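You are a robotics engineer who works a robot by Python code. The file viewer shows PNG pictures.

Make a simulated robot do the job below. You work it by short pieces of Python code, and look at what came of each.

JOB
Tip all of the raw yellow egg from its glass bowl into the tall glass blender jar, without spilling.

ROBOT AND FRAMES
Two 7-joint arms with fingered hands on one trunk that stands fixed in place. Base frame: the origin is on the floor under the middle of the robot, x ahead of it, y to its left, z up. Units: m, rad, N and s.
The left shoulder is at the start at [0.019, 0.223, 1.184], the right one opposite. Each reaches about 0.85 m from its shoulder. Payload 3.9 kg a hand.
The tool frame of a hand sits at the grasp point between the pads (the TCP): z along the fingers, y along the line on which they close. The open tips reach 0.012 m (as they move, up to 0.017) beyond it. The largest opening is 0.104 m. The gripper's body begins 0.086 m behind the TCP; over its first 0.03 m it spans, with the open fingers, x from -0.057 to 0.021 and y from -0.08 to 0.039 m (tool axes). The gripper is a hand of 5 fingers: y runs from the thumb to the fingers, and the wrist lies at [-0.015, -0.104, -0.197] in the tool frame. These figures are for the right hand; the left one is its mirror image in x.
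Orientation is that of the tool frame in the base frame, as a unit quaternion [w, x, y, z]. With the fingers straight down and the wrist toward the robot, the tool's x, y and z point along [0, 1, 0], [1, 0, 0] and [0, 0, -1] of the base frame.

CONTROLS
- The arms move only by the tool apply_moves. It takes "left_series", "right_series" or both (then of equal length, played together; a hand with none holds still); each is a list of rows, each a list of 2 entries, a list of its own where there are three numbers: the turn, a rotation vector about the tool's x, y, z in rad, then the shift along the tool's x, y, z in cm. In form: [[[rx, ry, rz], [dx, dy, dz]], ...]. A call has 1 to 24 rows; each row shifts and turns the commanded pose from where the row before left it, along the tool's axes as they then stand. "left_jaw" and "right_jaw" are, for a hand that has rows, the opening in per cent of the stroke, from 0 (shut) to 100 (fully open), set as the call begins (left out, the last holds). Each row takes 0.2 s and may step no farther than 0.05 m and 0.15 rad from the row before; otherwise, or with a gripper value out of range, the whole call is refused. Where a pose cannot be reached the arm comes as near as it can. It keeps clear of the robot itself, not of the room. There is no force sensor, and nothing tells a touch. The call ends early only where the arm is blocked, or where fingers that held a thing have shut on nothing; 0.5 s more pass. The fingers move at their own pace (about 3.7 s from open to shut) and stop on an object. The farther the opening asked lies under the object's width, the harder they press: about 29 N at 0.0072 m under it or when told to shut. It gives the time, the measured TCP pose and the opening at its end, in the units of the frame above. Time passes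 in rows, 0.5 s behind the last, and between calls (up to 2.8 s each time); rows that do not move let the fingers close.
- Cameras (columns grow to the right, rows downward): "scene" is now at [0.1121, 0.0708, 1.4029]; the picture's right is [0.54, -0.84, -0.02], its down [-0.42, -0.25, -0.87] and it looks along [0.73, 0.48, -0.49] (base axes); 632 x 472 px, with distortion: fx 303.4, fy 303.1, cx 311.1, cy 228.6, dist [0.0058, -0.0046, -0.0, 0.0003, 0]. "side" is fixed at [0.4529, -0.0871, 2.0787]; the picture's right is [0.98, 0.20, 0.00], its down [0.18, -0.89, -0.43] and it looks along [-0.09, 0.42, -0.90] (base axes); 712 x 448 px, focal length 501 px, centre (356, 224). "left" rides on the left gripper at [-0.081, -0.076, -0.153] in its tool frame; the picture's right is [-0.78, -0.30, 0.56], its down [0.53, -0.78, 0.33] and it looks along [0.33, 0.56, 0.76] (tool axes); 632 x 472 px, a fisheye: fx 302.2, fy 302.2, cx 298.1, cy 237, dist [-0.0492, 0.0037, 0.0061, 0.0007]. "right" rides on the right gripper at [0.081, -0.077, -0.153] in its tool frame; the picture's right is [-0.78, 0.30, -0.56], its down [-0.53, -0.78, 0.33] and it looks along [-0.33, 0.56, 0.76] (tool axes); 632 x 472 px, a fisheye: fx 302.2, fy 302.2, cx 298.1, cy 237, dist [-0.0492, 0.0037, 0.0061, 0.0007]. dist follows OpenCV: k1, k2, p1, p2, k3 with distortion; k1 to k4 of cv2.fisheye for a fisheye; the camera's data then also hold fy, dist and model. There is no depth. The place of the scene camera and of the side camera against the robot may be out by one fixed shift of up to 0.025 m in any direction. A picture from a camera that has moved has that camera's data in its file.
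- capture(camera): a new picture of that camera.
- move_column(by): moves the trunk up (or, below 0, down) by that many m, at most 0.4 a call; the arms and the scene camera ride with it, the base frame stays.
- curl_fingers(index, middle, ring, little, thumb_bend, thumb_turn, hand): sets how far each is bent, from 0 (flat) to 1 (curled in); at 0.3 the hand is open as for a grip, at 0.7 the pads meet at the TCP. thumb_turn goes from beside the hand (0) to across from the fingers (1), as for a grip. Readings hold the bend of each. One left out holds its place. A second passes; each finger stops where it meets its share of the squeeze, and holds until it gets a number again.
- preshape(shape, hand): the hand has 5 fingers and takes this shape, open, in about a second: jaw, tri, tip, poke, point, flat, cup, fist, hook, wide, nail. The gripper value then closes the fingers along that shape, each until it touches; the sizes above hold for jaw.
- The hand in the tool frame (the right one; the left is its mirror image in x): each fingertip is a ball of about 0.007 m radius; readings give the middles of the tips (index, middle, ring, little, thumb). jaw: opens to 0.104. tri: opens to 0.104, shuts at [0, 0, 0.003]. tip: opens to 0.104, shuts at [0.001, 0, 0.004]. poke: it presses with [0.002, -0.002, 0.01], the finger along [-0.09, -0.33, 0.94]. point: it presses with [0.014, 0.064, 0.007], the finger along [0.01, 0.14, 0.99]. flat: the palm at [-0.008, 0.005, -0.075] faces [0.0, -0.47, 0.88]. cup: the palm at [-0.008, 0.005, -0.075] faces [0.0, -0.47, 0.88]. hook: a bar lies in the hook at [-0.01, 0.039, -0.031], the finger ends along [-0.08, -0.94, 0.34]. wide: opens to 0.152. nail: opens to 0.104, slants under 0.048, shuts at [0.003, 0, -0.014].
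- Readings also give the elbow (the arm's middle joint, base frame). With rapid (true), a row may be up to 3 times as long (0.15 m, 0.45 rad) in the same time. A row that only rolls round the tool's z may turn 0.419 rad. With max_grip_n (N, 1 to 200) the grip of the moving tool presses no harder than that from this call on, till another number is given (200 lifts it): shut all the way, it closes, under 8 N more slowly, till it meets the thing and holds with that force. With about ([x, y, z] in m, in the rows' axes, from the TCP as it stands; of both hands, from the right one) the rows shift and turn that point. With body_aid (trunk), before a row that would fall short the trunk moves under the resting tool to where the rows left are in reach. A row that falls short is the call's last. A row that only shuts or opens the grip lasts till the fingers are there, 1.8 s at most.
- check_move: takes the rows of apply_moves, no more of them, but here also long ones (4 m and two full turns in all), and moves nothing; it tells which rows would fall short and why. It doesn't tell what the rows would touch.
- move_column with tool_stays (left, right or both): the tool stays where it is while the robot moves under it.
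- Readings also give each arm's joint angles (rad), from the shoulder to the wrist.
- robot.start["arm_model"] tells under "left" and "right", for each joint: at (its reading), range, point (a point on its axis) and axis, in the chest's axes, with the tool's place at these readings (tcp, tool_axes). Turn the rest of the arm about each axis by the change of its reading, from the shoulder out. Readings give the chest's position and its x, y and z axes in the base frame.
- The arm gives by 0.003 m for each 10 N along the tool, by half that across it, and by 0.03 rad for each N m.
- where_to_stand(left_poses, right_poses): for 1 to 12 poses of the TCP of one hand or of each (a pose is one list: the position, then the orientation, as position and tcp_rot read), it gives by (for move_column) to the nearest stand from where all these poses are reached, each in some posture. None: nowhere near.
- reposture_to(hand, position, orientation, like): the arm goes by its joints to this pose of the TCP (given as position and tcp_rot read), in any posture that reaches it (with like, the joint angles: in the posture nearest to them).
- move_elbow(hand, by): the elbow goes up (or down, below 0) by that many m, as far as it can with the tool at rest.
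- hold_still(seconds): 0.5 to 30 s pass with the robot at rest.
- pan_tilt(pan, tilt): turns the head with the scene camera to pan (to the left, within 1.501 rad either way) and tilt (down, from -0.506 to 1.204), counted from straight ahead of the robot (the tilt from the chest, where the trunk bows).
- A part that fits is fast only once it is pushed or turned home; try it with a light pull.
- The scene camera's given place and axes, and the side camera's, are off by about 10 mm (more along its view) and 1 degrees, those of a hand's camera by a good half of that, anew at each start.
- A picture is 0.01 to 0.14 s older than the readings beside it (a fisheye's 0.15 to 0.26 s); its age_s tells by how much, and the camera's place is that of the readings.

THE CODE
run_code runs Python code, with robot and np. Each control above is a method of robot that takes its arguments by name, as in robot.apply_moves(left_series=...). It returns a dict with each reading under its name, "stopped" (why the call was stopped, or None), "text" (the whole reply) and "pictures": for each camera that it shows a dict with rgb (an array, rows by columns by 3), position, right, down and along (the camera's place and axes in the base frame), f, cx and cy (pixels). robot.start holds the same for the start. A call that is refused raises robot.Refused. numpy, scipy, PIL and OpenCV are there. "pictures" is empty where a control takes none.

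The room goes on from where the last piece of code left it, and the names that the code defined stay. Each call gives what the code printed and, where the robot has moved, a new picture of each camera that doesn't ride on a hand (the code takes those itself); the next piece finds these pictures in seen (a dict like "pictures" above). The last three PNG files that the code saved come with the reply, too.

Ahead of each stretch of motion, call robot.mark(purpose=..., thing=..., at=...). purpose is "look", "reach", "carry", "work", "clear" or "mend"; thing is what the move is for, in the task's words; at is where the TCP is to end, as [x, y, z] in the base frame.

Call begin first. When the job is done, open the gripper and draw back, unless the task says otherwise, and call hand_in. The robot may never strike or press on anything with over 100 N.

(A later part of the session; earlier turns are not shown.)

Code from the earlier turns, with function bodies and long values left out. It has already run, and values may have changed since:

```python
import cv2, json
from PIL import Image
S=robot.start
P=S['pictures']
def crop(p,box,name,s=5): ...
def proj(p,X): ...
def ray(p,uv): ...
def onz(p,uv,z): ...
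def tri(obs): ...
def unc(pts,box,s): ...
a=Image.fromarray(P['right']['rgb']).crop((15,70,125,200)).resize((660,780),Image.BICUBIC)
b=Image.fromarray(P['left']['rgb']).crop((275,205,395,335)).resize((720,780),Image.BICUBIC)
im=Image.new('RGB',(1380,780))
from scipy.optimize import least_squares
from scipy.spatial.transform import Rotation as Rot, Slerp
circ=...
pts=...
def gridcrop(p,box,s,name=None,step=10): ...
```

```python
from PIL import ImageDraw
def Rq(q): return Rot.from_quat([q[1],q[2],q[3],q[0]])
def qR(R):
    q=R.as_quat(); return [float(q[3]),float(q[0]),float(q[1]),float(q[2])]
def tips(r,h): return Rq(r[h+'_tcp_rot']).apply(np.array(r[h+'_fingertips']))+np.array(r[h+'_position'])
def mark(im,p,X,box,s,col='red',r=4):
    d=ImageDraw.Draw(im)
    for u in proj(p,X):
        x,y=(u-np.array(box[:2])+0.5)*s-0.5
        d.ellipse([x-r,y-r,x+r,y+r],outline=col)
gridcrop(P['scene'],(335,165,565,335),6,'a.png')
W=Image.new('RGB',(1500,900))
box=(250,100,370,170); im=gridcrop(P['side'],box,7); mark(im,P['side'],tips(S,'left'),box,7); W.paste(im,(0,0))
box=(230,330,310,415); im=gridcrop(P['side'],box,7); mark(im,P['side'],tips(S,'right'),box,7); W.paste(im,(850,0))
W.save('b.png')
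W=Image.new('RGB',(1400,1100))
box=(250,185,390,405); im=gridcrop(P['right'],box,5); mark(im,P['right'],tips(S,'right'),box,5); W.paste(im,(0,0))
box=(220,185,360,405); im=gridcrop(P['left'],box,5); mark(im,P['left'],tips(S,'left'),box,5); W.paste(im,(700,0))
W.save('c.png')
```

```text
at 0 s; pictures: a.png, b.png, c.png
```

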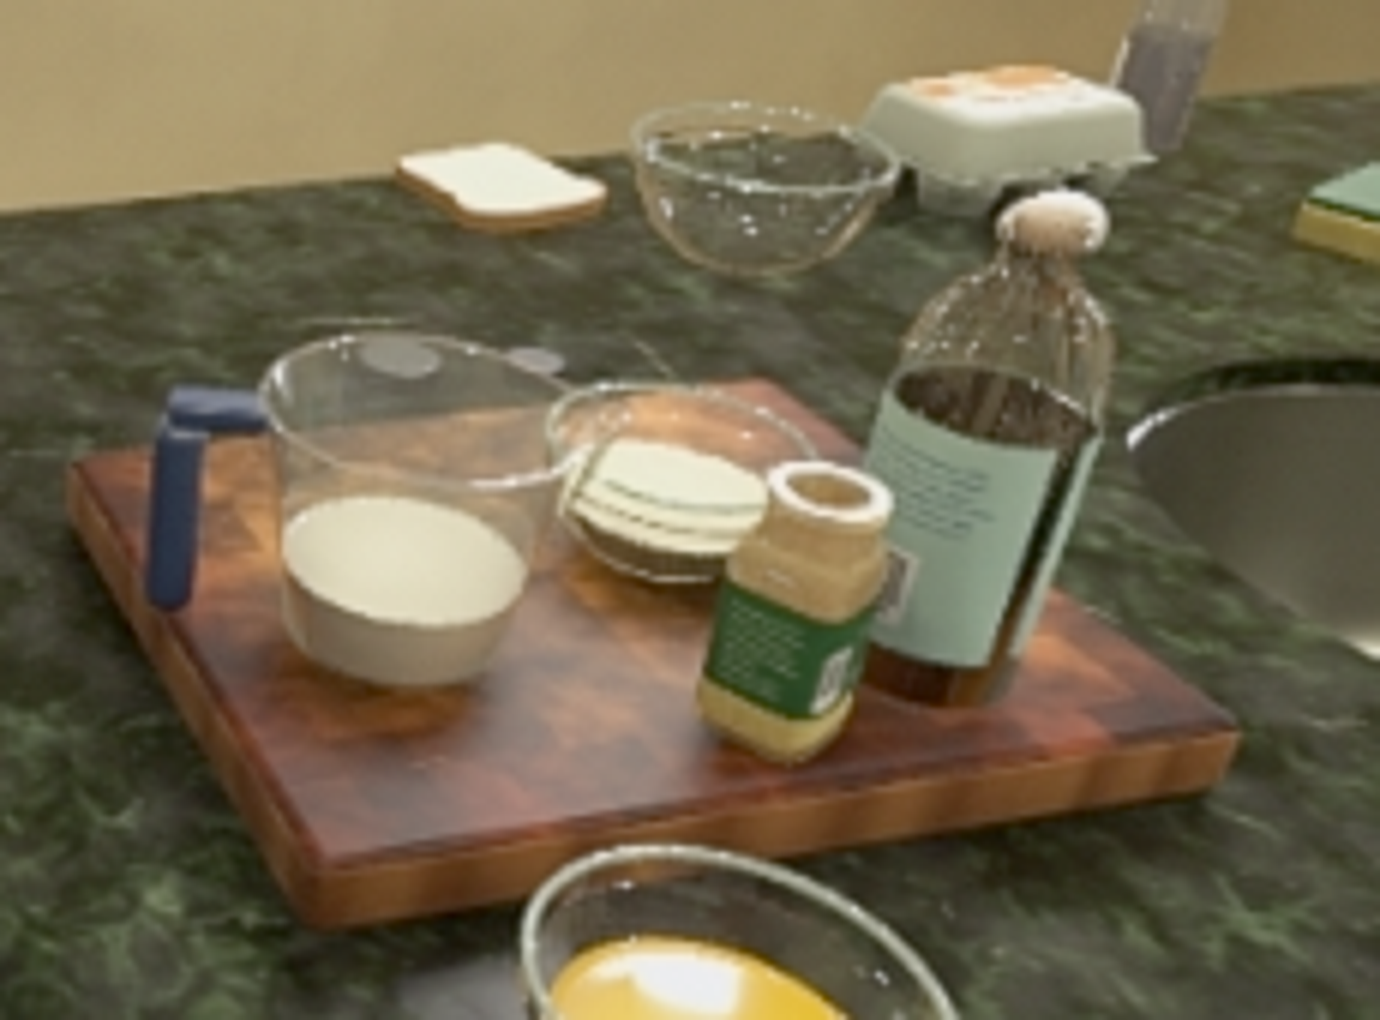

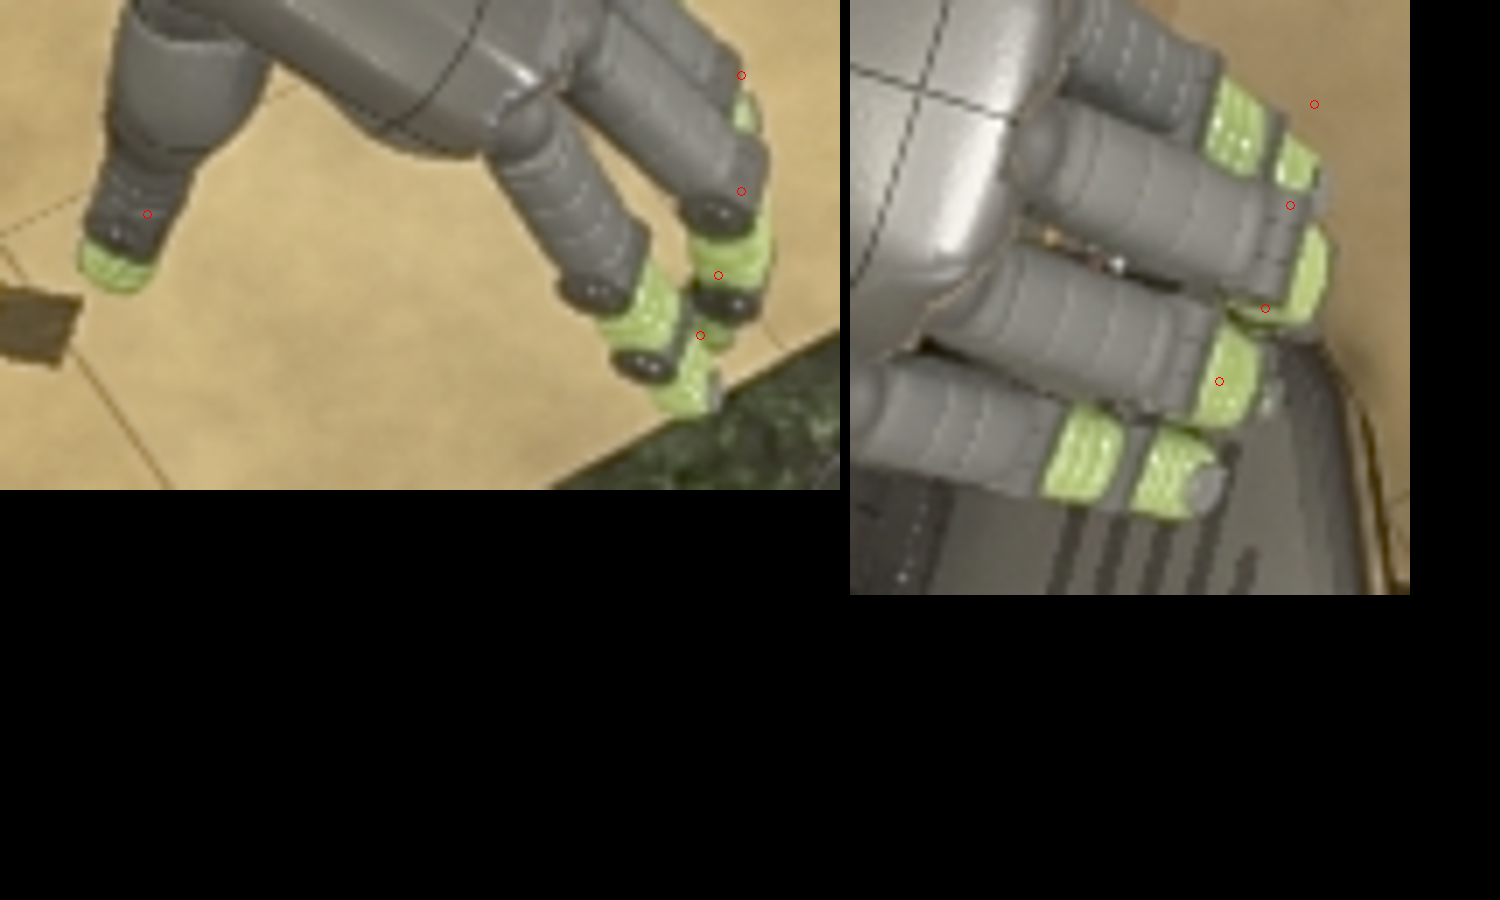

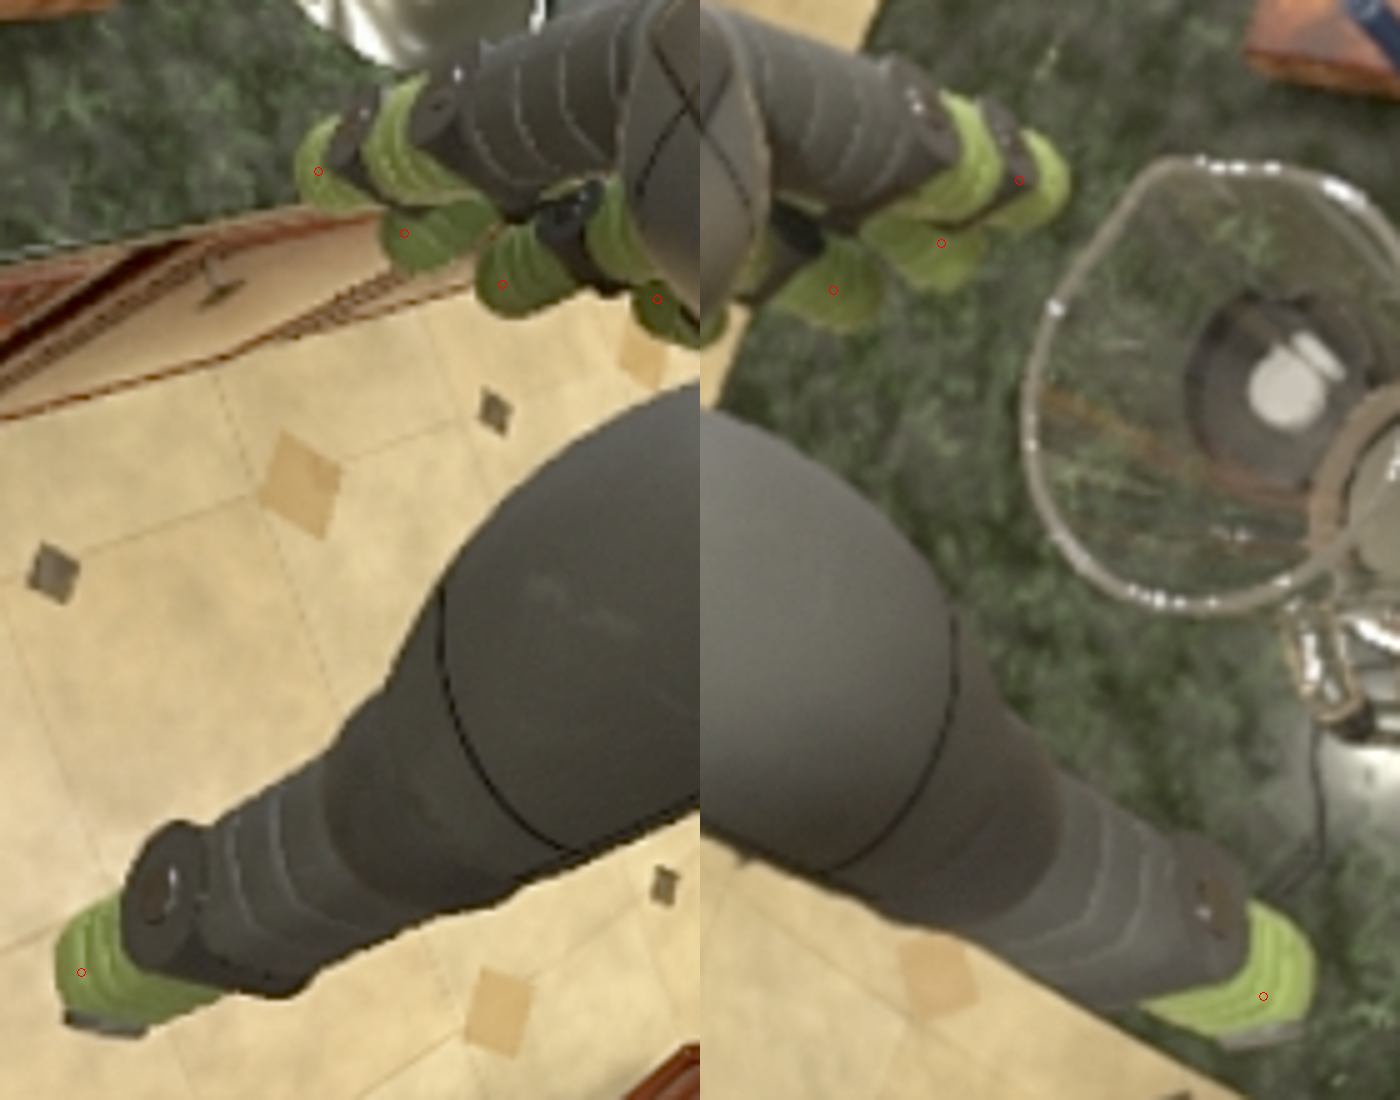

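```python
U=lambda xy,b,s:unc([xy],b,s)[0]
sc=lambda *xy:U(xy,(335,165),6); sd=lambda *xy:U(xy,(420,260),5); rt=lambda *xy:U(xy,(130,70),7); lf=lambda *xy:U(xy,(300,80),7)
pts.update({
'bA':{'scene':sc(318,868),'side':sd(108,457),'right':rt(212,858),'left':lf(835,897)},
'bB':{'scene':sc(75,461),'side':sd(592,124),'right':rt(135,285),'left':lf(203,800)},
'bC':{'scene':sc(765,377),'side':sd(1191,829),'right':rt(848,298),'left':lf(432,165)},
'bD':{'scene':sc(1238,728),'right':rt(1014,785),'left':lf(986,168)},
'bAl':{'scene':sc(318,930),'right':rt(212,900),'left':lf(840,937)},
'cap1':{'scene':sc(400,356),'side':sd(1063,411),'right':rt(527,171),'left':lf(203,424)},
'cap2':{'scene':sc(535,358),'side':sd(1150,567),'right':rt(655,204)},
'spice':{'scene':sc(830,489),'side':sd(537,772),'right':rt(753,599),'left':lf(775,305)},
'corner':{'scene':np.array([51.,467]),'side':np.array([262.5,206.5]),'left':np.array([400.5,436])},
})
ctl=[('side',tips(S,'left')[4],U((118,265),(250,100),7)),('side',tips(S,'left')[0],U((688,390),(250,100),7)),
('side',tips(S,'right')[0],U((1298-850,178),(230,330),7)),('side',tips(S,'right')[3],U((1190-850,475),(230,330),7))]
for i,xy in [(0,(335,167)),(1,(420,235)),(2,(515,280)),(4,(103,970))]: ctl.append(('right',tips(S,'right')[i],U(xy,(250,185),5)))
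for i,xy in [(0,(1025,180)),(1,(938,250)),(2,(843,290)),(4,(1262,978))]: ctl.append(('left',tips(S,'left')[i],U((xy[0]-700,xy[1]),(220,185),5)))
# floor diamonds
for k,L in {'right':np.array([(521,598),(453,776),(614,831),(697,533),(765,723),(203,64),(369,70),(512,90)])/2,'left':np.array([(1047,354),(1163,516),(1157,266),(1040,165),(630,816),(498,852),(374,745),(482,315)])/2,
          'side':np.array([(33,107),(254,146),(392,76),(510,15),(613,30),(617,112),(91,230),(215,254)]),'scene':np.array([(53,364),(13,321),(110,273),(75,251)])}.items():
    print(k,np.round(onz(P[k],L,0)[:,:2],2).tolist())
```

```text
right [[0.87, -0.54], [0.28, -0.54], [0.28, -1.13], [1.46, -1.12], [0.87, -1.72], [2.04, 1.83], [2.63, 1.23], [3.24, 0.65]]
left [[0.86, -0.54], [0.26, -0.54], [0.85, -1.13], [1.44, -1.13], [0.28, 1.25], [0.29, 1.83], [0.88, 2.43], [2.64, 1.22]]
side [[-1.51, 1.2], [-0.32, 1.19], [0.27, 1.77], [0.85, 2.35], [1.43, 2.35], [1.44, 1.77], [-0.92, 0.6], [-0.33, 0.6]]
scene [[0.25, 1.83], [0.25, 2.41], [0.84, 2.4], [0.84, 2.98]]
at 0 s; pictures: none, as the robot has not moved
```

```python
def cent(p,uv,w=8):
    g=p['rgb'].astype(float).mean(2); x,y=int(round(uv[0])),int(round(uv[1]))
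    x0,y0=max(x-w,0),max(y-w,0); a=g[y0:y+w+1,x0:x+w+1]; bg=np.percentile(a,75); lo=g[y-1:y+2,x-1:x+2].min()
    m=np.clip((bg-a)/(bg-lo),0,1); n,lab=cv2.connectedComponents((m>0.3).astype(np.uint8)); m=m*(lab==lab[y-y0,x-x0])
    yy,xx=np.mgrid[:a.shape[0],:a.shape[1]]; return np.array([x0+(m*xx).sum()/m.sum(),y0+(m*yy).sum()/m.sum()])
FL=[]
for k,L in {'right':np.array([(521,598),(453,776),(614,831),(697,533),(765,723),(203,64),(369,70),(512,90)])/2,'left':np.array([(1047,354),(1163,516),(1157,266),(1040,165),(630,816),(498,852),(374,745),(482,315)])/2,
          'side':np.array([(33,107),(254,146),(392,76),(510,15),(613,30),(617,112),(91,230),(215,254)]),'scene':np.array([(53,364),(13,321),(110,273),(75,251)])}.items():
    for uv in L:
        c=cent(P[k],uv,10); X=onz(P[k],c,0)[0]; ij=np.round((X[:2]-[0.27,-0.55])/0.59); FL.append((k,ij,c))
cams=['scene','side','right','left']
def adj(p,v):
    q=dict(p); R=Rot.from_rotvec(v[3:6]); q['position']=np.array(p['position'])+v[:3]
    for a in('right','down','along'): q[a]=R.apply(p[a])
    return q
def circle(c,r,n=360):
    t=np.linspace(0,2*np.pi,n+1); return np.array(c)+r*np.c_[np.cos(t),np.sin(t),0*t]
def cres(p,uv,X):
    u=proj(p,X); out=[]
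    for w in uv:
        i=np.argmin(((u[:-1]-w)**2).sum(1)); t=u[i+1]-u[i]; t/=np.linalg.norm(t); d=w-u[i]; out.append(t[0]*d[1]-t[1]*d[0])
    return np.array(out)
pn=list(pts); cn=list(circ)
x0=np.r_[np.zeros(24),0.27,-0.55,0.59,0,np.concatenate([tri([(P[k],v) for k,v in pts[n].items()])[0] for n in pn]),[.593,.059,.953,.063],[.593,.059,.925,.053],[.441,.367,1.255,.068]]
def unpack(x):
    C={k:adj(P[k],x[6*i:6*i+6]) for i,k in enumerate(cams)}
    X={n:x[28+3*i:31+3*i] for i,n in enumerate(pn)}; o=28+3*len(pn)
    K={n:x[o+4*i:o+4*i+4] for i,n in enumerate(cn)}
    return C,X,K
def res(x):
    C,X,K=unpack(x); r=[]
    for i,k in enumerate(cams):
        sp,sr=(0.015,0.012) if i<2 else (0.004,0.008)
        r+=list(x[6*i:6*i+3]/sp)+list(x[6*i+3:6*i+6]/sr)
    for k,ij,c in FL:
        w=Rot.from_rotvec([0,0,x[27]]).apply(np.r_[ij*x[26],0])+[x[24],x[25],0]; r+=list((proj(C[k],w)[0]-c)/0.4)
    for k,w,c in ctl: r+=list((proj(C[k],w)[0]-c)/1.8)
    for n in pn:
        for k,v in pts[n].items(): r+=list((proj(C[k],X[n])[0]-v)/(1.5 if n in('hub','corner') else 0.6))
    for n in cn:
        for k,v in circ[n].items(): r+=list(cres(C[k],v,circle(K[n][:3],K[n][3],180))/0.5)
    for n in('bB','bC','bD'): r.append((X[n][2]-X['bA'][2])/0.002)
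    return np.array(r)
sol=least_squares(res,x0,loss='soft_l1',x_scale=0.01)
C,X,K=unpack(sol.x); np.set_printoptions(precision=4,suppress=True,linewidth=160)
print(sol.x[:24].reshape(4,6),sol.x[24:28],np.sqrt(np.mean(sol.fun**2)))
for n in X: print(n,X[n])
for n in K: print(n,K[n])
sig=np.sqrt(np.diag(np.linalg.inv(sol.jac.T@sol.jac))); print(sig[-12:])
```

```text
[[ 0.0054 -0.0044 -0.0127  0.0061 -0.0164 -0.0001]
 [-0.0026  0.0061 -0.0128  0.0171 -0.0047 -0.0025]
 [-0.0034  0.004   0.0013 -0.002  -0.0034 -0.005 ]
 [-0.0021 -0.0011  0.0032 -0.0036 -0.002   0.0059]] [ 0.2742 -0.5419  0.5938 -0.0014] 0.5821691104778488
spout [0.5274 0.3641 1.2572]
hub [0.4452 0.3708 1.0721]
bA [0.5967 0.1928 0.9497]
bB [0.8011 0.39   0.9496]
bC [1.0587 0.1282 0.9498]
bD [ 0.8505 -0.0692  0.9495]
bAl [0.5982 0.1922 0.9198]
cap1 [1.0235 0.3033 0.9292]
cap2 [1.0583 0.24   0.93  ]
spice [0.7579 0.0799 1.0536]
corner [0.1007 0.4736 0.9247]
rim [0.587  0.0654 0.9743 0.0583]
egg [0.5859 0.0653 0.9458 0.0489]
jar [0.447  0.3737 1.2554 0.0703]
[0.0017 0.0012 0.0028 0.0003 0.0018 0.0012 0.0029 0.0004 0.0014 0.0011 0.002  0.0004]
at 0 s; pictures: none, as the robot has not moved
```

```python
def line(im,p,Xs,box,s,col='red',w=1):
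    d=ImageDraw.Draw(im); u=(proj(p,Xs)-np.array(box[:2])+0.5)*s-0.5; d.line([tuple(a) for a in u],fill=col,width=w)
ims=[robot.capture(camera='scene') for _ in range(1)]
print(ims[0].keys(), ims[0].get('time_s'))
box=(410,295,505,380); im=gridcrop(P['scene'],box,12); im.save('a.png')
bc=K['rim'][:2]
for z,r in [(0.9743,0.0583),(0.960,0.058),(0.9458,0.052),(0.932,0.044),(0.92,0.03)]: line(im,C['scene'],circle([*bc,z],r),box,12)
im.save('b.png')
# finger joints in tool frame
Rr=Rq(S['right_tcp_rot']); pr=np.array(S['right_position'])
def ontool(uv,xp):
    d=Rr.inv().apply(ray(C['right'],uv)[0]); o=Rr.inv().apply(C['right']['position']-pr); return o+d*(xp-o[0])/d[0]
for n,xy,xs in [('iDIP',(357,135),(0.013,0.016,0.019)),('iPIP',(445,100),(0.015,0.018,0.021)),('tIP',(160,895),(0.008,0.011,0.014))]:
    print(n,[ontool(U(xy,(250,185),5),x) for x in xs])
Rl=Rq(S['left_tcp_rot']); pl=np.array(S['left_position'])
for n,a,b in [('iDIP',(640,365),(1003,140)),('iPIP',(592,293),(920,108)),('tIP',(118,238),(1212,895))]:
    w,e=tri([(C['side'],U(a,(250,100),7)),(C['left'],U((b[0]-700,b[1]),(220,185),5))]); print(n,Rl.inv().apply(w-pl),e)
gridcrop(P['side'],(150,0,380,175),6,'c.png')
# counter edge
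print(onz(C['scene'],[(200,447),(400,403),(500,380),(600,358)],0.92), onz(C['side'],[(380,388),(417,447),(300,265)],0.92))
```

```text
dict_keys(['stopped', 'text', 'taken', 'pictures']) None
iDIP [array([ 0.013 ,  0.0497, -0.0148]), array([ 0.016 ,  0.0442, -0.0206]), array([ 0.019 ,  0.0387, -0.0265])]
iPIP [array([ 0.015 ,  0.0414, -0.0378]), array([ 0.018 ,  0.0361, -0.0428]), array([ 0.021 ,  0.0308, -0.0478])]
tIP [array([ 0.008 , -0.0538, -0.0183]), array([ 0.011 , -0.0548, -0.0236]), array([ 0.014 , -0.0559, -0.029 ])]
iDIP [-0.0133  0.0529 -0.0128] [array([ 0.1, -0.4]), array([ 0.7, -0.1])]
iPIP [-0.015   0.0444 -0.0359] [array([ 0.1, -0.2]), array([ 0.3, -0. ])]
tIP [-0.0109 -0.0514 -0.0212] [array([ 0.1, -0.1]), array([ 0.3, -0. ])]
[[ 0.2253  0.3285  0.92  ]
 [ 0.4373  0.1124  0.92  ]
 [ 0.5662 -0.0165  0.92  ]
 [ 0.711  -0.1643  0.92  ]] [[ 0.4788  0.091   0.92  ]
 [ 0.5757 -0.0103  0.92  ]
 [ 0.2355  0.3366  0.92  ]]
at 0 s; pictures: a.png, b.png, c.png
```

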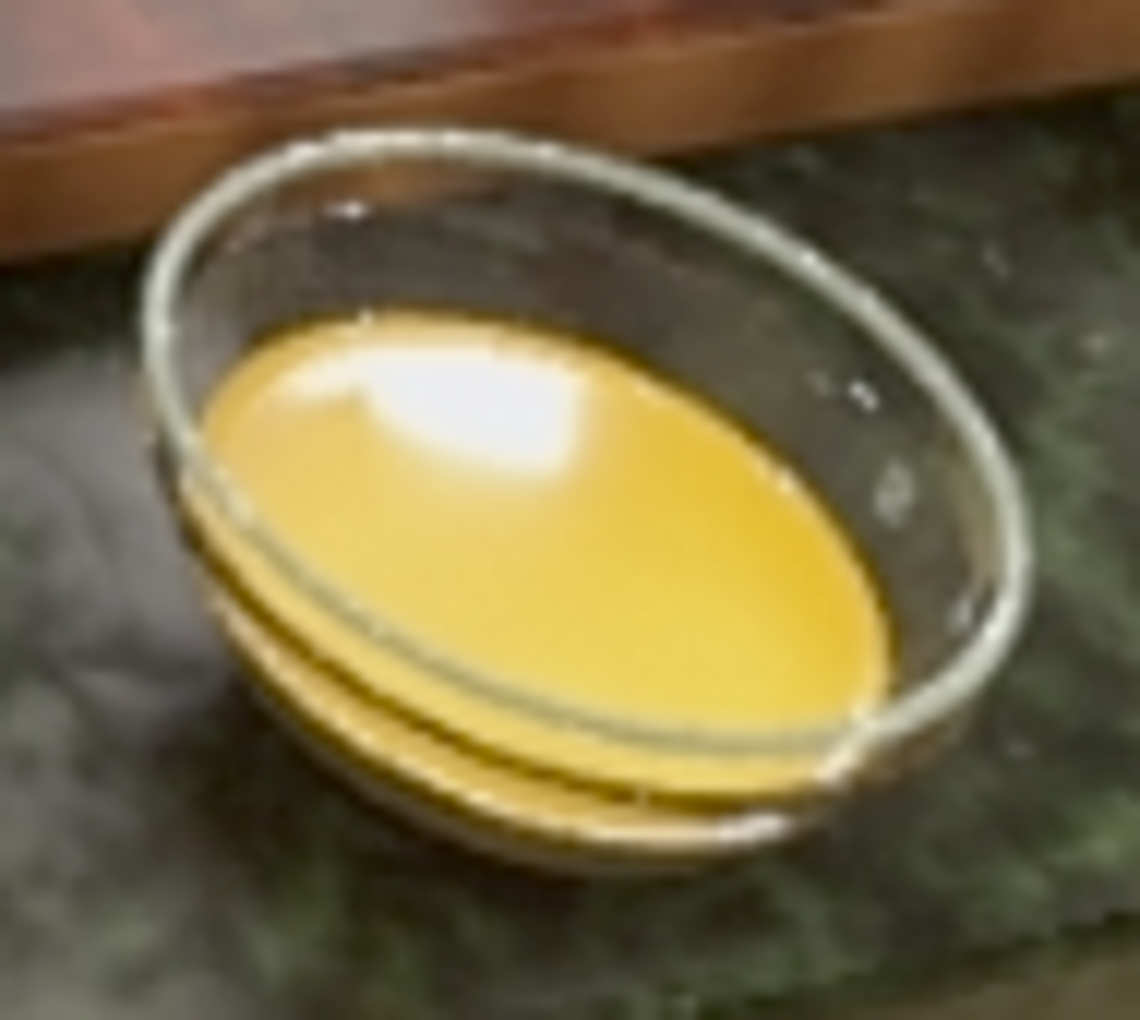

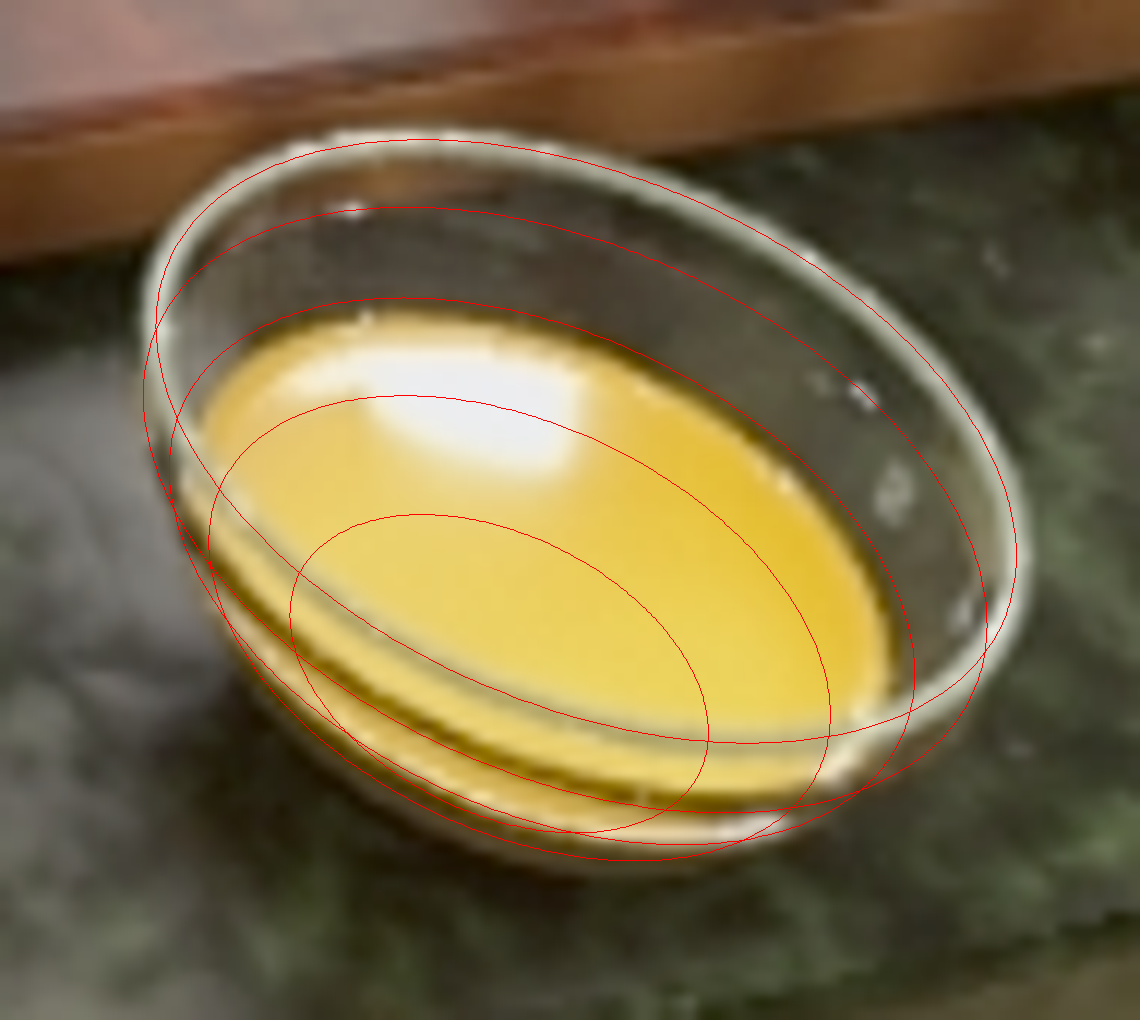

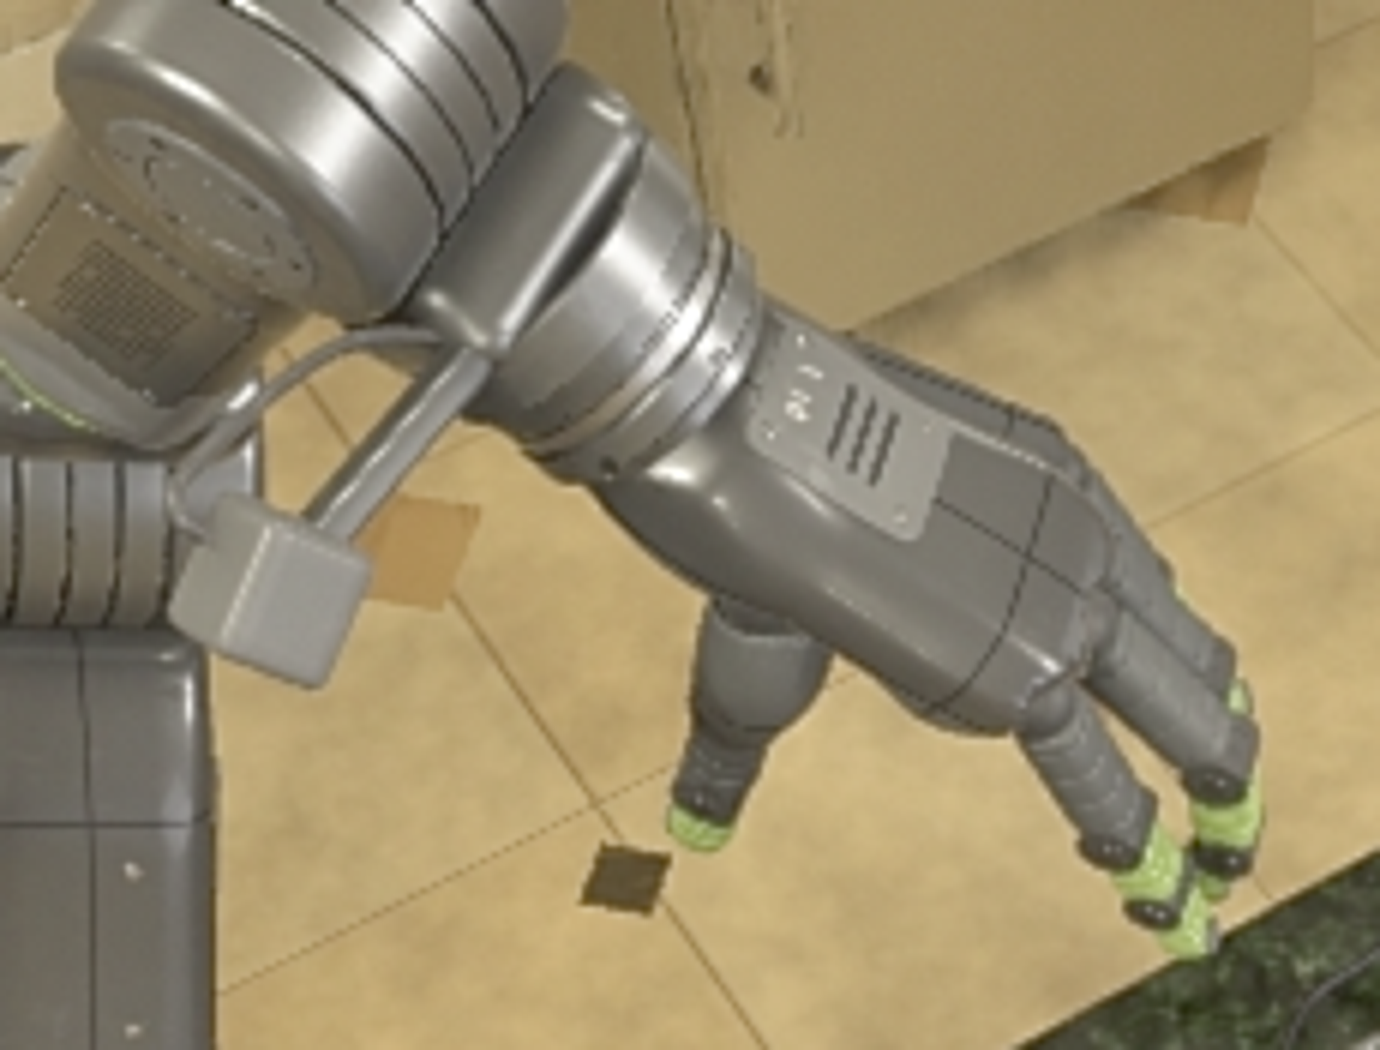

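```python
def onleft(uv,xp):
    d=Rl.inv().apply(ray(C['side'],uv)[0]); o=Rl.inv().apply(C['side']['position']-pl); return o+d*(xp-o[0])/d[0]
for n,xy,x in [('mPIP',(715,213),0.002),('mDIP',(724,303),0.003),('mtip',(708,330),0.0103),('iMCP',(520,125),-0.009),('mMCP',(590,60),0.01),('tMCP',(165,130),0.0),('tCMC',(195,30),0.0)]:
    print(n,onleft(U(xy,(250,100),7),x))
box=(300,85,375,170); im=gridcrop(P['side'],box,12); mark(im,C['side'],tips(S,'left'),box,12); im.save('a.png')
AM=S['arm_model']
chest=np.array(S['chest position']); CA=np.array(S['chest axes']).T
def fk(h,q,chest=chest,CA=CA,pts_=False):
    m=AM[h]; R=np.eye(3); t=np.zeros(3); J=[]
    for i in range(7):
        a=np.array(m['axis'][i]); a=a/np.linalg.norm(a); p=np.array(m['point'][i]); J.append(chest+CA@(R@p+t))
        Ri=Rot.from_rotvec(a*(q[i]-m['at'][i])).as_matrix(); t=R@(p-Ri@p)+t; R=R@Ri
    pos=chest+CA@(R@np.array(m['tcp'])+t); Ro=Rot.from_matrix(CA@R@np.array(m['tool_axes']).T)
    return (pos,Ro,np.array(J)) if pts_ else (pos,Ro)
print(fk('right',S['right_joint angles'],pts_=True)[::2], fk('left',S['left_joint angles'],pts_=True)[::2])
import inspect
for f in('check_move','where_to_stand','reposture_to','apply_moves','preshape','mark'):
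    try: print(f,inspect.signature(getattr(robot,f)),getattr(robot,f).__doc__)
    except Exception as e: print(f,e)
```

```text
mPIP [ 0.002   0.0644 -0.0435]
mDIP [ 0.003   0.0661 -0.0139]
mtip [0.0103 0.0613 0.0067]
iMCP [-0.009   0.031  -0.0745]
mMCP [ 0.01    0.0395 -0.0719]
tMCP [ 0.     -0.0419 -0.0431]
tCMC [ 0.     -0.0318 -0.0744]
(array([0.3019, 0.0121, 1.4858]), array([[ 0.0199, -0.1527,  1.1843],
       [ 0.0199, -0.2222,  1.1843],
       [ 0.0614, -0.2294,  1.2731],
       [ 0.1552, -0.2265,  1.4833],
       [ 0.1747, -0.163 ,  1.5564],
       [ 0.1977, -0.0028,  1.6833],
       [ 0.2308, -0.0028,  1.6393]])) (array([0.3077, 0.309 , 1.4862]), array([[0.0199, 0.1544, 1.1842],
       [0.0199, 0.2239, 1.1842],
       [0.0203, 0.2854, 1.2609],
       [0.0337, 0.4164, 1.4497],
       [0.0851, 0.3978, 1.5321],
       [0.2031, 0.3241, 1.6834],
       [0.2362, 0.3241, 1.6395]]))
check_move (**given) None
where_to_stand (**given) None
reposture_to (**given) None
apply_moves (**given) None
preshape (**given) None
mark (**given) None
at 0 s; pictures: a.png
```

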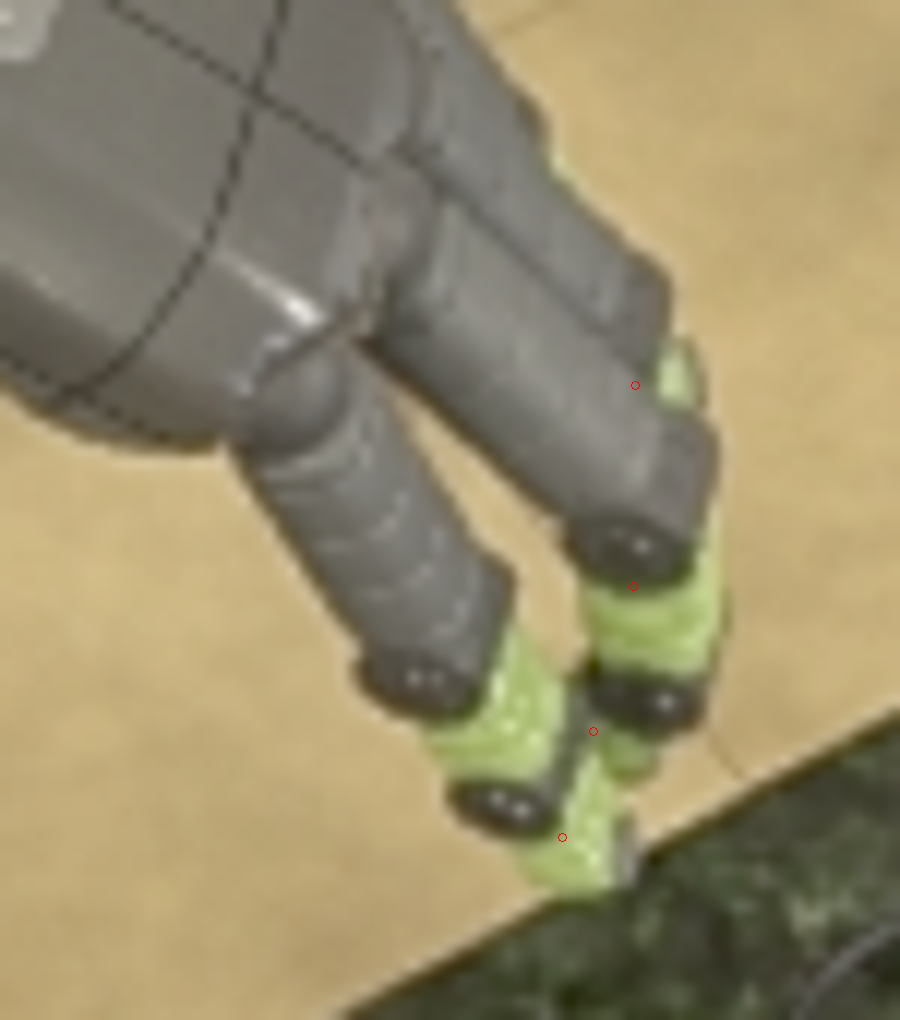

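```python
ZT=0.920; BC=np.array([0.5865,0.0654,0.975]); JC=np.array([0.447,0.3735,1.257]); RB=0.060
rng=np.array(AM['right']['range'])
def ik(pos,R,q0,w=0.02,qn=None,chest=chest):
    qn=q0 if qn is None else qn
    def f(q):
        p,Ro=fk('right',q,chest); return np.r_[(p-pos)*10,(Ro*R.inv()).as_rotvec()*2,w*(q-qn)]
    s=least_squares(f,np.clip(q0,rng[:,0]+.051,rng[:,1]-.051),bounds=(rng[:,0]+.05,rng[:,1]-.05)); return s.x,np.linalg.norm(s.fun[:6])
def graspR(yaw,pitch,roll):
    yaw,pitch,roll=np.radians([yaw,pitch,roll])
    h=np.array([np.cos(yaw),np.sin(yaw),0]); up=np.array([0,0,1.]); y=np.cross(h,up)
    z=h*np.cos(pitch)-up*np.sin(pitch); x=np.cross(y,z)
    return Rot.from_rotvec(-h*roll)*Rot.from_matrix(np.c_[x,y,z]),h
Rg,hg=graspR(45,15,3); pg=BC-hg*0.011+[0,0,-0.008]
T0=np.array([[0.006,0.067,0],[-0.011,0.067,0.001],[-0.028,0.063,0],[-0.043,0.057,-0.019],[0,-0.067,-0.001]])
print('tip heights',(Rg.apply(T0)+pg)[:,2]-ZT)
np.random.seed(0); sols=[]
for i in range(25):
    q,e=ik(pg,Rg,rng[:,0]+np.random.rand(7)*(rng[:,1]-rng[:,0]),w=0.003)
    if e<0.01: print(np.round(q,2),np.round(fk('right',q,pts_=True)[2][3],2))
```

```text
tip heights [0.0563 0.0396 0.0233 0.0134 0.0438]
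[ 1.03  0.29 -1.47  1.69 -0.37 -1.26  2.9 ] [ 0.29 -0.3   1.01]
[ 1.44  0.23 -1.98  1.69 -0.12 -1.37 -2.95] [ 0.34 -0.28  1.12]
[ 0.24 -0.35 -0.37  1.69 -0.63 -0.64  1.71] [ 0.1  -0.1   0.89]
[ 0.24 -0.35 -0.37  1.69 -0.63 -0.64  1.71] [ 0.1  -0.1   0.89]
[ 0.33 -0.17 -0.54  1.69 -0.66 -0.77  1.97] [ 0.13 -0.16  0.88]
[ 1.84 -0.09 -2.52  1.69  0.22 -1.34 -2.39] [ 0.34 -0.18  1.24]
[ 0.44 -0.02 -0.71  1.69  2.5   0.89 -0.96] [ 0.16 -0.2   0.89]
[ 0.62  0.14 -0.96  1.69 -0.57 -1.05  2.45] [ 0.21 -0.25  0.92]
[ 0.31 -0.21 -0.5   1.69 -0.66 -0.74  1.92] [ 0.12 -0.14  0.88]
[ 0.41 -0.05 -0.68  1.69  2.5   0.87 -1.  ] [ 0.16 -0.19  0.89]
[ 0.48  0.02 -0.77  1.69 -0.63 -0.93  2.25] [ 0.17 -0.22  0.89]
at 0 s; pictures: none, as the robot has not moved
```

```python
def seg(a,b,r,n=6): return [(*(np.array(a)*(1-t)+np.array(b)*t),r) for t in np.linspace(0,1,n)]
HAND={'fing':np.array(seg((0.006,.067,0),(.012,.031,-.074),.009)+seg((-.011,.067,0),(-.011,.066,-.045),.009)+seg((-.028,.063,0),(-.028,.064,-.047),.009)+seg((-.043,.057,-.019),(-.047,.03,-.08),.009)),
 'thumb':np.array(seg((0,-.067,0),(0,-.045,-.045),.01)+seg((0,-.045,-.045),(0,-.03,-.09),.016)),
 'palm':np.array(seg((.005,.025,-.085),(.003,-.04,-.12),.018)+seg((-.04,.025,-.085),(-.04,-.04,-.12),.018)),
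 'wrist':np.array(seg((-.015,-.07,-.15),(-.015,-.104,-.197),.048)),
 'cam':np.array([(.086,-.085,-.164,.028)]+seg((.08,-.085,-.17),(.02,-.07,-.19),.012))}
def hpts(pos,R,k=None,mir=False):
    A=np.vstack([HAND[n] for n in (k or HAND)]); B=A[:,:3]*([-1,1,1] if mir else 1); return R.apply(B)+pos,A[:,3]
hd=np.array([-0.993,0.119,0])
JAR=np.vstack([circle([*JC[:2],z],r,60) for z,r in[(1.257,.072),(1.24,.071),(1.22,.07),(1.2,.068),(1.16,.064)]]+[[[.529,.364,1.258]]]+[[np.r_[JC[:2],z]+hd*r+[0,dy,0] for r,z in[(.08,1.235),(.1,1.235),(.12,1.225),(.125,1.2),(.125,1.17)] for dy in(-.012,.012)]])
LH=hpts(pl,Rl,mir=True)
from scipy.spatial.distance import cdist
PROF=[(0,.06),(-.014,.0595),(-.029,.053),(-.043,.045),(-.055,.032)]
BOWL=np.vstack([circle([0,0,z],r,48) for z,r in PROF])
def lipsched(t):
    return np.interp(t,[0,25,45,70,95,125],[-.040,-.028,-.026,-.024,-.020,-.015]), np.interp(t,[0,25,45,70,95,125],[.072,.058,.044,.030,.026,.030])
def pourpose(t,psi,beta,Rg=Rg,pg=pg,yaw0=45):
    # beta: lip azimuth from thumb side toward the far side; psi: world heading of the pour
    a0=np.radians(yaw0+90-beta); Rz=Rot.from_rotvec([0,0,np.radians(psi)-a0]); d=np.array([np.cos(np.radians(psi)),np.sin(np.radians(psi)),0])
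    Rt=Rot.from_rotvec(np.cross([0,0,1],d)*np.radians(t)); Rb=Rt*Rz
    s,h=lipsched(t); lip=JC+d*s+[0,0,h]; c=lip-Rt.apply(d*RB)
    return c+Rb.apply(pg-BC),Rb*Rg,c,Rb
qg=ik(pg,Rg,np.array([.62,.14,-.96,1.69,-.57,-1.05,2.45]))[0]
for beta in(40,50):
  for psi in(95,110,125,140):
    q=qg.copy(); print('beta',beta,'psi',psi)
    for t in(0,30,60,90,120):
        p,R,c,Rb=pourpose(t,psi,beta); q,e=ik(p,R,q); J=fk('right',q,pts_=True)[2]
        H,r=hpts(p,R)
        dj={k:round((cdist(hpts(p,R,[k])[0],JAR).min(1)-hpts(p,R,[k])[1]).min(),3) for k in('thumb','cam','wrist')}
        print('  ',t,np.round(q,2),round(e,3),'elb',np.round(J[3],2),'wr',np.round(J[5],2),[float(v) for v in dj.values()],'bowl',round(cdist(Rb.apply(BOWL)+c,JAR).min(),3),'LH',round((cdist(H,LH[0])-r[:,None]-LH[1]).min(),3))
```

```text
beta 40 psi 95
   0 [ 2.02 -0.35 -1.36  1.41  0.53 -1.73  2.85] 0.003 elb [ 0.29 -0.09  1.31] wr [0.24 0.2  1.35] [0.051, 0.204, 0.126] bowl 0.017 LH 0.063
   30 [ 2.35 -0.35 -1.57  1.3   0.91 -1.53  2.47] 0.203 elb [ 0.24 -0.09  1.39] wr [0.24 0.21 1.39] [0.043, 0.193, 0.13] bowl 0.022 LH 0.016
   60 [ 2.39 -0.35 -1.57  1.28  0.89 -1.46  1.96] 0.547 elb [ 0.23 -0.09  1.4 ] wr [0.23 0.21 1.4 ] [0.034, 0.166, 0.126] bowl 0.027 LH 0.03
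   90 [ 2.38 -0.35 -1.57  1.29  0.79 -1.36  1.48] 0.964 elb [ 0.23 -0.09  1.4 ] wr [0.23 0.21 1.39] [0.034, 0.135, 0.118] bowl 0.041 LH 0.031
   120 [ 2.34 -0.35 -1.57  1.33  0.65 -1.25  1.  ] 1.353 elb [ 0.24 -0.09  1.39] wr [0.23 0.21 1.38] [0.042, 0.102, 0.108] bowl 0.053 LH 0.064
beta 40 psi 110
   0 [ 1.56 -0.35 -0.98  1.49  0.12 -1.54  2.32] 0.001 elb [ 0.32 -0.09  1.18] wr [0.29 0.15 1.35] [0.051, 0.204, 0.126] bowl 0.017 LH 0.086
   30 [ 1.91 -0.35 -1.18  1.3   0.41 -1.53  2.06] 0.0 elb [ 0.3  -0.09  1.28] wr [0.27 0.19 1.39] [0.043, 0.193, 0.13] bowl 0.022 LH 0.043
   60 [ 2.33 -0.35 -1.57  1.22  0.83 -1.29  1.87] 0.193 elb [ 0.24 -0.09  1.38] wr [0.26 0.21 1.4 ] [0.034, 0.166, 0.126] bowl 0.027 LH 0.043
   90 [ 2.34 -0.35 -1.57  1.26  0.74 -1.22  1.43] 0.59 elb [ 0.24 -0.09  1.39] wr [0.25 0.21 1.39] [0.034, 0.133, 0.118] bowl 0.04 LH 0.034
   120 [ 2.31 -0.35 -1.57  1.32  0.6  -1.14  0.99] 0.96 elb [ 0.25 -0.09  1.38] wr [0.24 0.21 1.37] [0.042, 0.091, 0.108] bowl 0.053 LH 0.051
beta 40 psi 125
   0 [ 1.42 -0.35 -0.78  1.42  0.23 -1.25  1.98] 0.0 elb [ 0.32 -0.1   1.14] wr [0.35 0.12 1.35] [0.051, 0.204, 0.126] bowl 0.017 LH 0.102
   30 [ 1.65 -0.35 -0.91  1.31  0.3  -1.29  1.68] 0.0 elb [ 0.32 -0.09  1.21] wr [0.33 0.15 1.39] [0.043, 0.193, 0.13] bowl 0.022 LH 0.047
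   60 [ 1.98 -0.35 -1.23  1.19  0.5  -1.23  1.5 ] 0.001 elb [ 0.3  -0.09  1.3 ] wr [0.3  0.19 1.4 ] [0.034, 0.166, 0.126] bowl 0.027 LH 0.044
   90 [ 2.3  -0.35 -1.57  1.21  0.71 -1.05  1.37] 0.245 elb [ 0.25 -0.09  1.38] wr [0.27 0.21 1.39] [0.034, 0.135, 0.118] bowl 0.041 LH 0.046
   120 [ 2.28 -0.35 -1.57  1.3   0.56 -1.01  0.98] 0.572 elb [ 0.25 -0.09  1.37] wr [0.25 0.21 1.37] [0.042, 0.093, 0.108] bowl 0.053 LH 0.041
beta 40 psi 140
   0 [ 1.45 -0.33 -0.69  1.21  0.58 -0.98  1.65] 0.001 elb [ 0.32 -0.1   1.15] wr [0.42 0.1  1.35] [0.051, 0.204, 0.126] bowl 0.017 LH 0.124
   30 [ 1.62 -0.32 -0.83  1.17  0.55 -1.    1.37] 0.0 elb [ 0.33 -0.1   1.2 ] wr [0.39 0.13 1.39] [0.043, 0.193, 0.13] bowl 0.022 LH 0.06
   60 [ 1.77 -0.34 -0.99  1.16  0.5  -1.    1.12] 0.0 elb [ 0.32 -0.1   1.25] wr [0.35 0.16 1.4 ] [0.034, 0.166, 0.126] bowl 0.027 LH 0.06
   90 [ 2.05 -0.35 -1.33  1.15  0.57 -0.93  1.05] 0.001 elb [ 0.29 -0.09  1.32] wr [0.3  0.2  1.39] [0.034, 0.138, 0.118] bowl 0.04 LH 0.05
   120 [ 2.25 -0.35 -1.57  1.26  0.53 -0.84  0.95] 0.2 elb [ 0.26 -0.09  1.37] wr [0.27 0.21 1.37] [0.042, 0.1, 0.108] bowl 0.053 LH 0.036
beta 50 psi 95
   0 [ 1.66 -0.35 -1.07  1.53  0.18 -1.69  2.47] 0.001 elb [ 0.32 -0.09  1.21] wr [0.25 0.17 1.35] [0.052, 0.212, 0.137] bowl 0.017 LH 0.09
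   30 [ 2.26 -0.35 -1.44  1.24  0.87 -1.51  2.31] 0.003 elb [ 0.26 -0.09  1.37] wr [0.25 0.21 1.41] [0.048, 0.207, 0.144] bowl 0.022 LH 0.021
   60 [ 2.42 -0.35 -1.57  1.19  1.07 -1.37  1.86] 0.44 elb [ 0.23 -0.09  1.4 ] wr [0.25 0.21 1.43] [0.042, 0.184, 0.144] bowl 0.027 LH 0.005
   90 [ 2.43 -0.35 -1.57  1.21  1.   -1.31  1.41] 0.978 elb [ 0.22 -0.09  1.41] wr [0.24 0.21 1.42] [0.043, 0.155, 0.136] bowl 0.04 LH 0.013
   120 [ 2.4  -0.35 -1.57  1.28  0.85 -1.24  0.97] 1.483 elb [ 0.23 -0.09  1.4 ] wr [0.23 0.21 1.4 ] [0.048, 0.125, 0.124] bowl 0.053 LH 0.064
beta 50 psi 110
   0 [ 1.42 -0.35 -0.82  1.53  0.14 -1.41  2.08] 0.0 elb [ 0.32 -0.1   1.14] wr [0.31 0.12 1.35] [0.053, 0.212, 0.137] bowl 0.017 LH 0.105
   30 [ 1.78 -0.35 -0.98  1.31  0.4  -1.47  1.81] 0.0 elb [ 0.32 -0.09  1.25] wr [0.3  0.16 1.41] [0.048, 0.207, 0.144] bowl 0.022 LH 0.042
   60 [ 2.36 -0.35 -1.57  1.11  1.06 -1.19  1.7 ] 0.128 elb [ 0.24 -0.09  1.39] wr [0.28 0.21 1.43] [0.042, 0.184, 0.144] bowl 0.027 LH 0.028
   90 [ 2.39 -0.35 -1.57  1.18  0.97 -1.16  1.31] 0.631 elb [ 0.23 -0.09  1.4 ] wr [0.25 0.21 1.42] [0.043, 0.155, 0.136] bowl 0.04 LH -0.004
   120 [ 2.38 -0.35 -1.57  1.27  0.81 -1.13  0.92] 1.1 elb [ 0.23 -0.09  1.39] wr [0.24 0.21 1.4 ] [0.048, 0.113, 0.124] bowl 0.053 LH 0.048
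beta 50 psi 125
   0 [ 1.41 -0.3  -0.73  1.39  0.44 -1.11  1.81] 0.001 elb [ 0.33 -0.11  1.14] wr [0.38 0.1  1.35] [0.052, 0.212, 0.137] bowl 0.017 LH 0.123
   30 [ 1.67 -0.33 -0.84  1.24  0.51 -1.21  1.49] 0.0 elb [ 0.32 -0.1   1.22] wr [0.36 0.13 1.41] [0.048, 0.207, 0.144] bowl 0.022 LH 0.05
   60 [ 2.03 -0.35 -1.18  1.06  0.75 -1.16  1.3 ] 0.001 elb [ 0.29 -0.09  1.32] wr [0.32 0.19 1.43] [0.042, 0.184, 0.144] bowl 0.027 LH 0.04
   90 [ 2.35 -0.35 -1.57  1.12  0.98 -0.99  1.18] 0.321 elb [ 0.24 -0.09  1.39] wr [0.28 0.21 1.42] [0.043, 0.155, 0.136] bowl 0.04 LH 0.027
   120 [ 2.35 -0.35 -1.57  1.25  0.79 -0.99  0.87] 0.723 elb [ 0.24 -0.09  1.39] wr [0.25 0.21 1.4 ] [0.048, 0.113, 0.124] bowl 0.053 LH 0.025
beta 50 psi 140
   0 [ 1.45 -0.35 -0.58  1.09  0.83 -0.94  1.32] 0.001 elb [ 0.32 -0.1   1.15] wr [0.45 0.09 1.35] [0.053, 0.212, 0.137] bowl 0.017 LH 0.147
   30 [ 1.66 -0.35 -0.72  1.02  0.8  -0.99  1.07] 0.0 elb [ 0.32 -0.1   1.22] wr [0.42 0.12 1.41] [0.048, 0.207, 0.144] bowl 0.022 LH 0.069
   60 [ 1.88 -0.35 -0.99  0.98  0.84 -0.98  0.9 ] 0.0 elb [ 0.31 -0.09  1.28] wr [0.37 0.16 1.43] [0.042, 0.184, 0.144] bowl 0.027 LH 0.037
   90 [ 2.3  -0.35 -1.57  1.02  1.1  -0.77  0.95] 0.073 elb [ 0.25 -0.09  1.38] wr [0.31 0.2  1.43] [0.043, 0.155, 0.136] bowl 0.04 LH 0.032
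   120 [ 2.32 -0.35 -1.57  1.21  0.8  -0.84  0.79] 0.36 elb [ 0.25 -0.09  1.38] wr [0.26 0.21 1.4 ] [0.048, 0.117, 0.124] bowl 0.053 LH 0.032
at 0 s; pictures: none, as the robot has not moved
```

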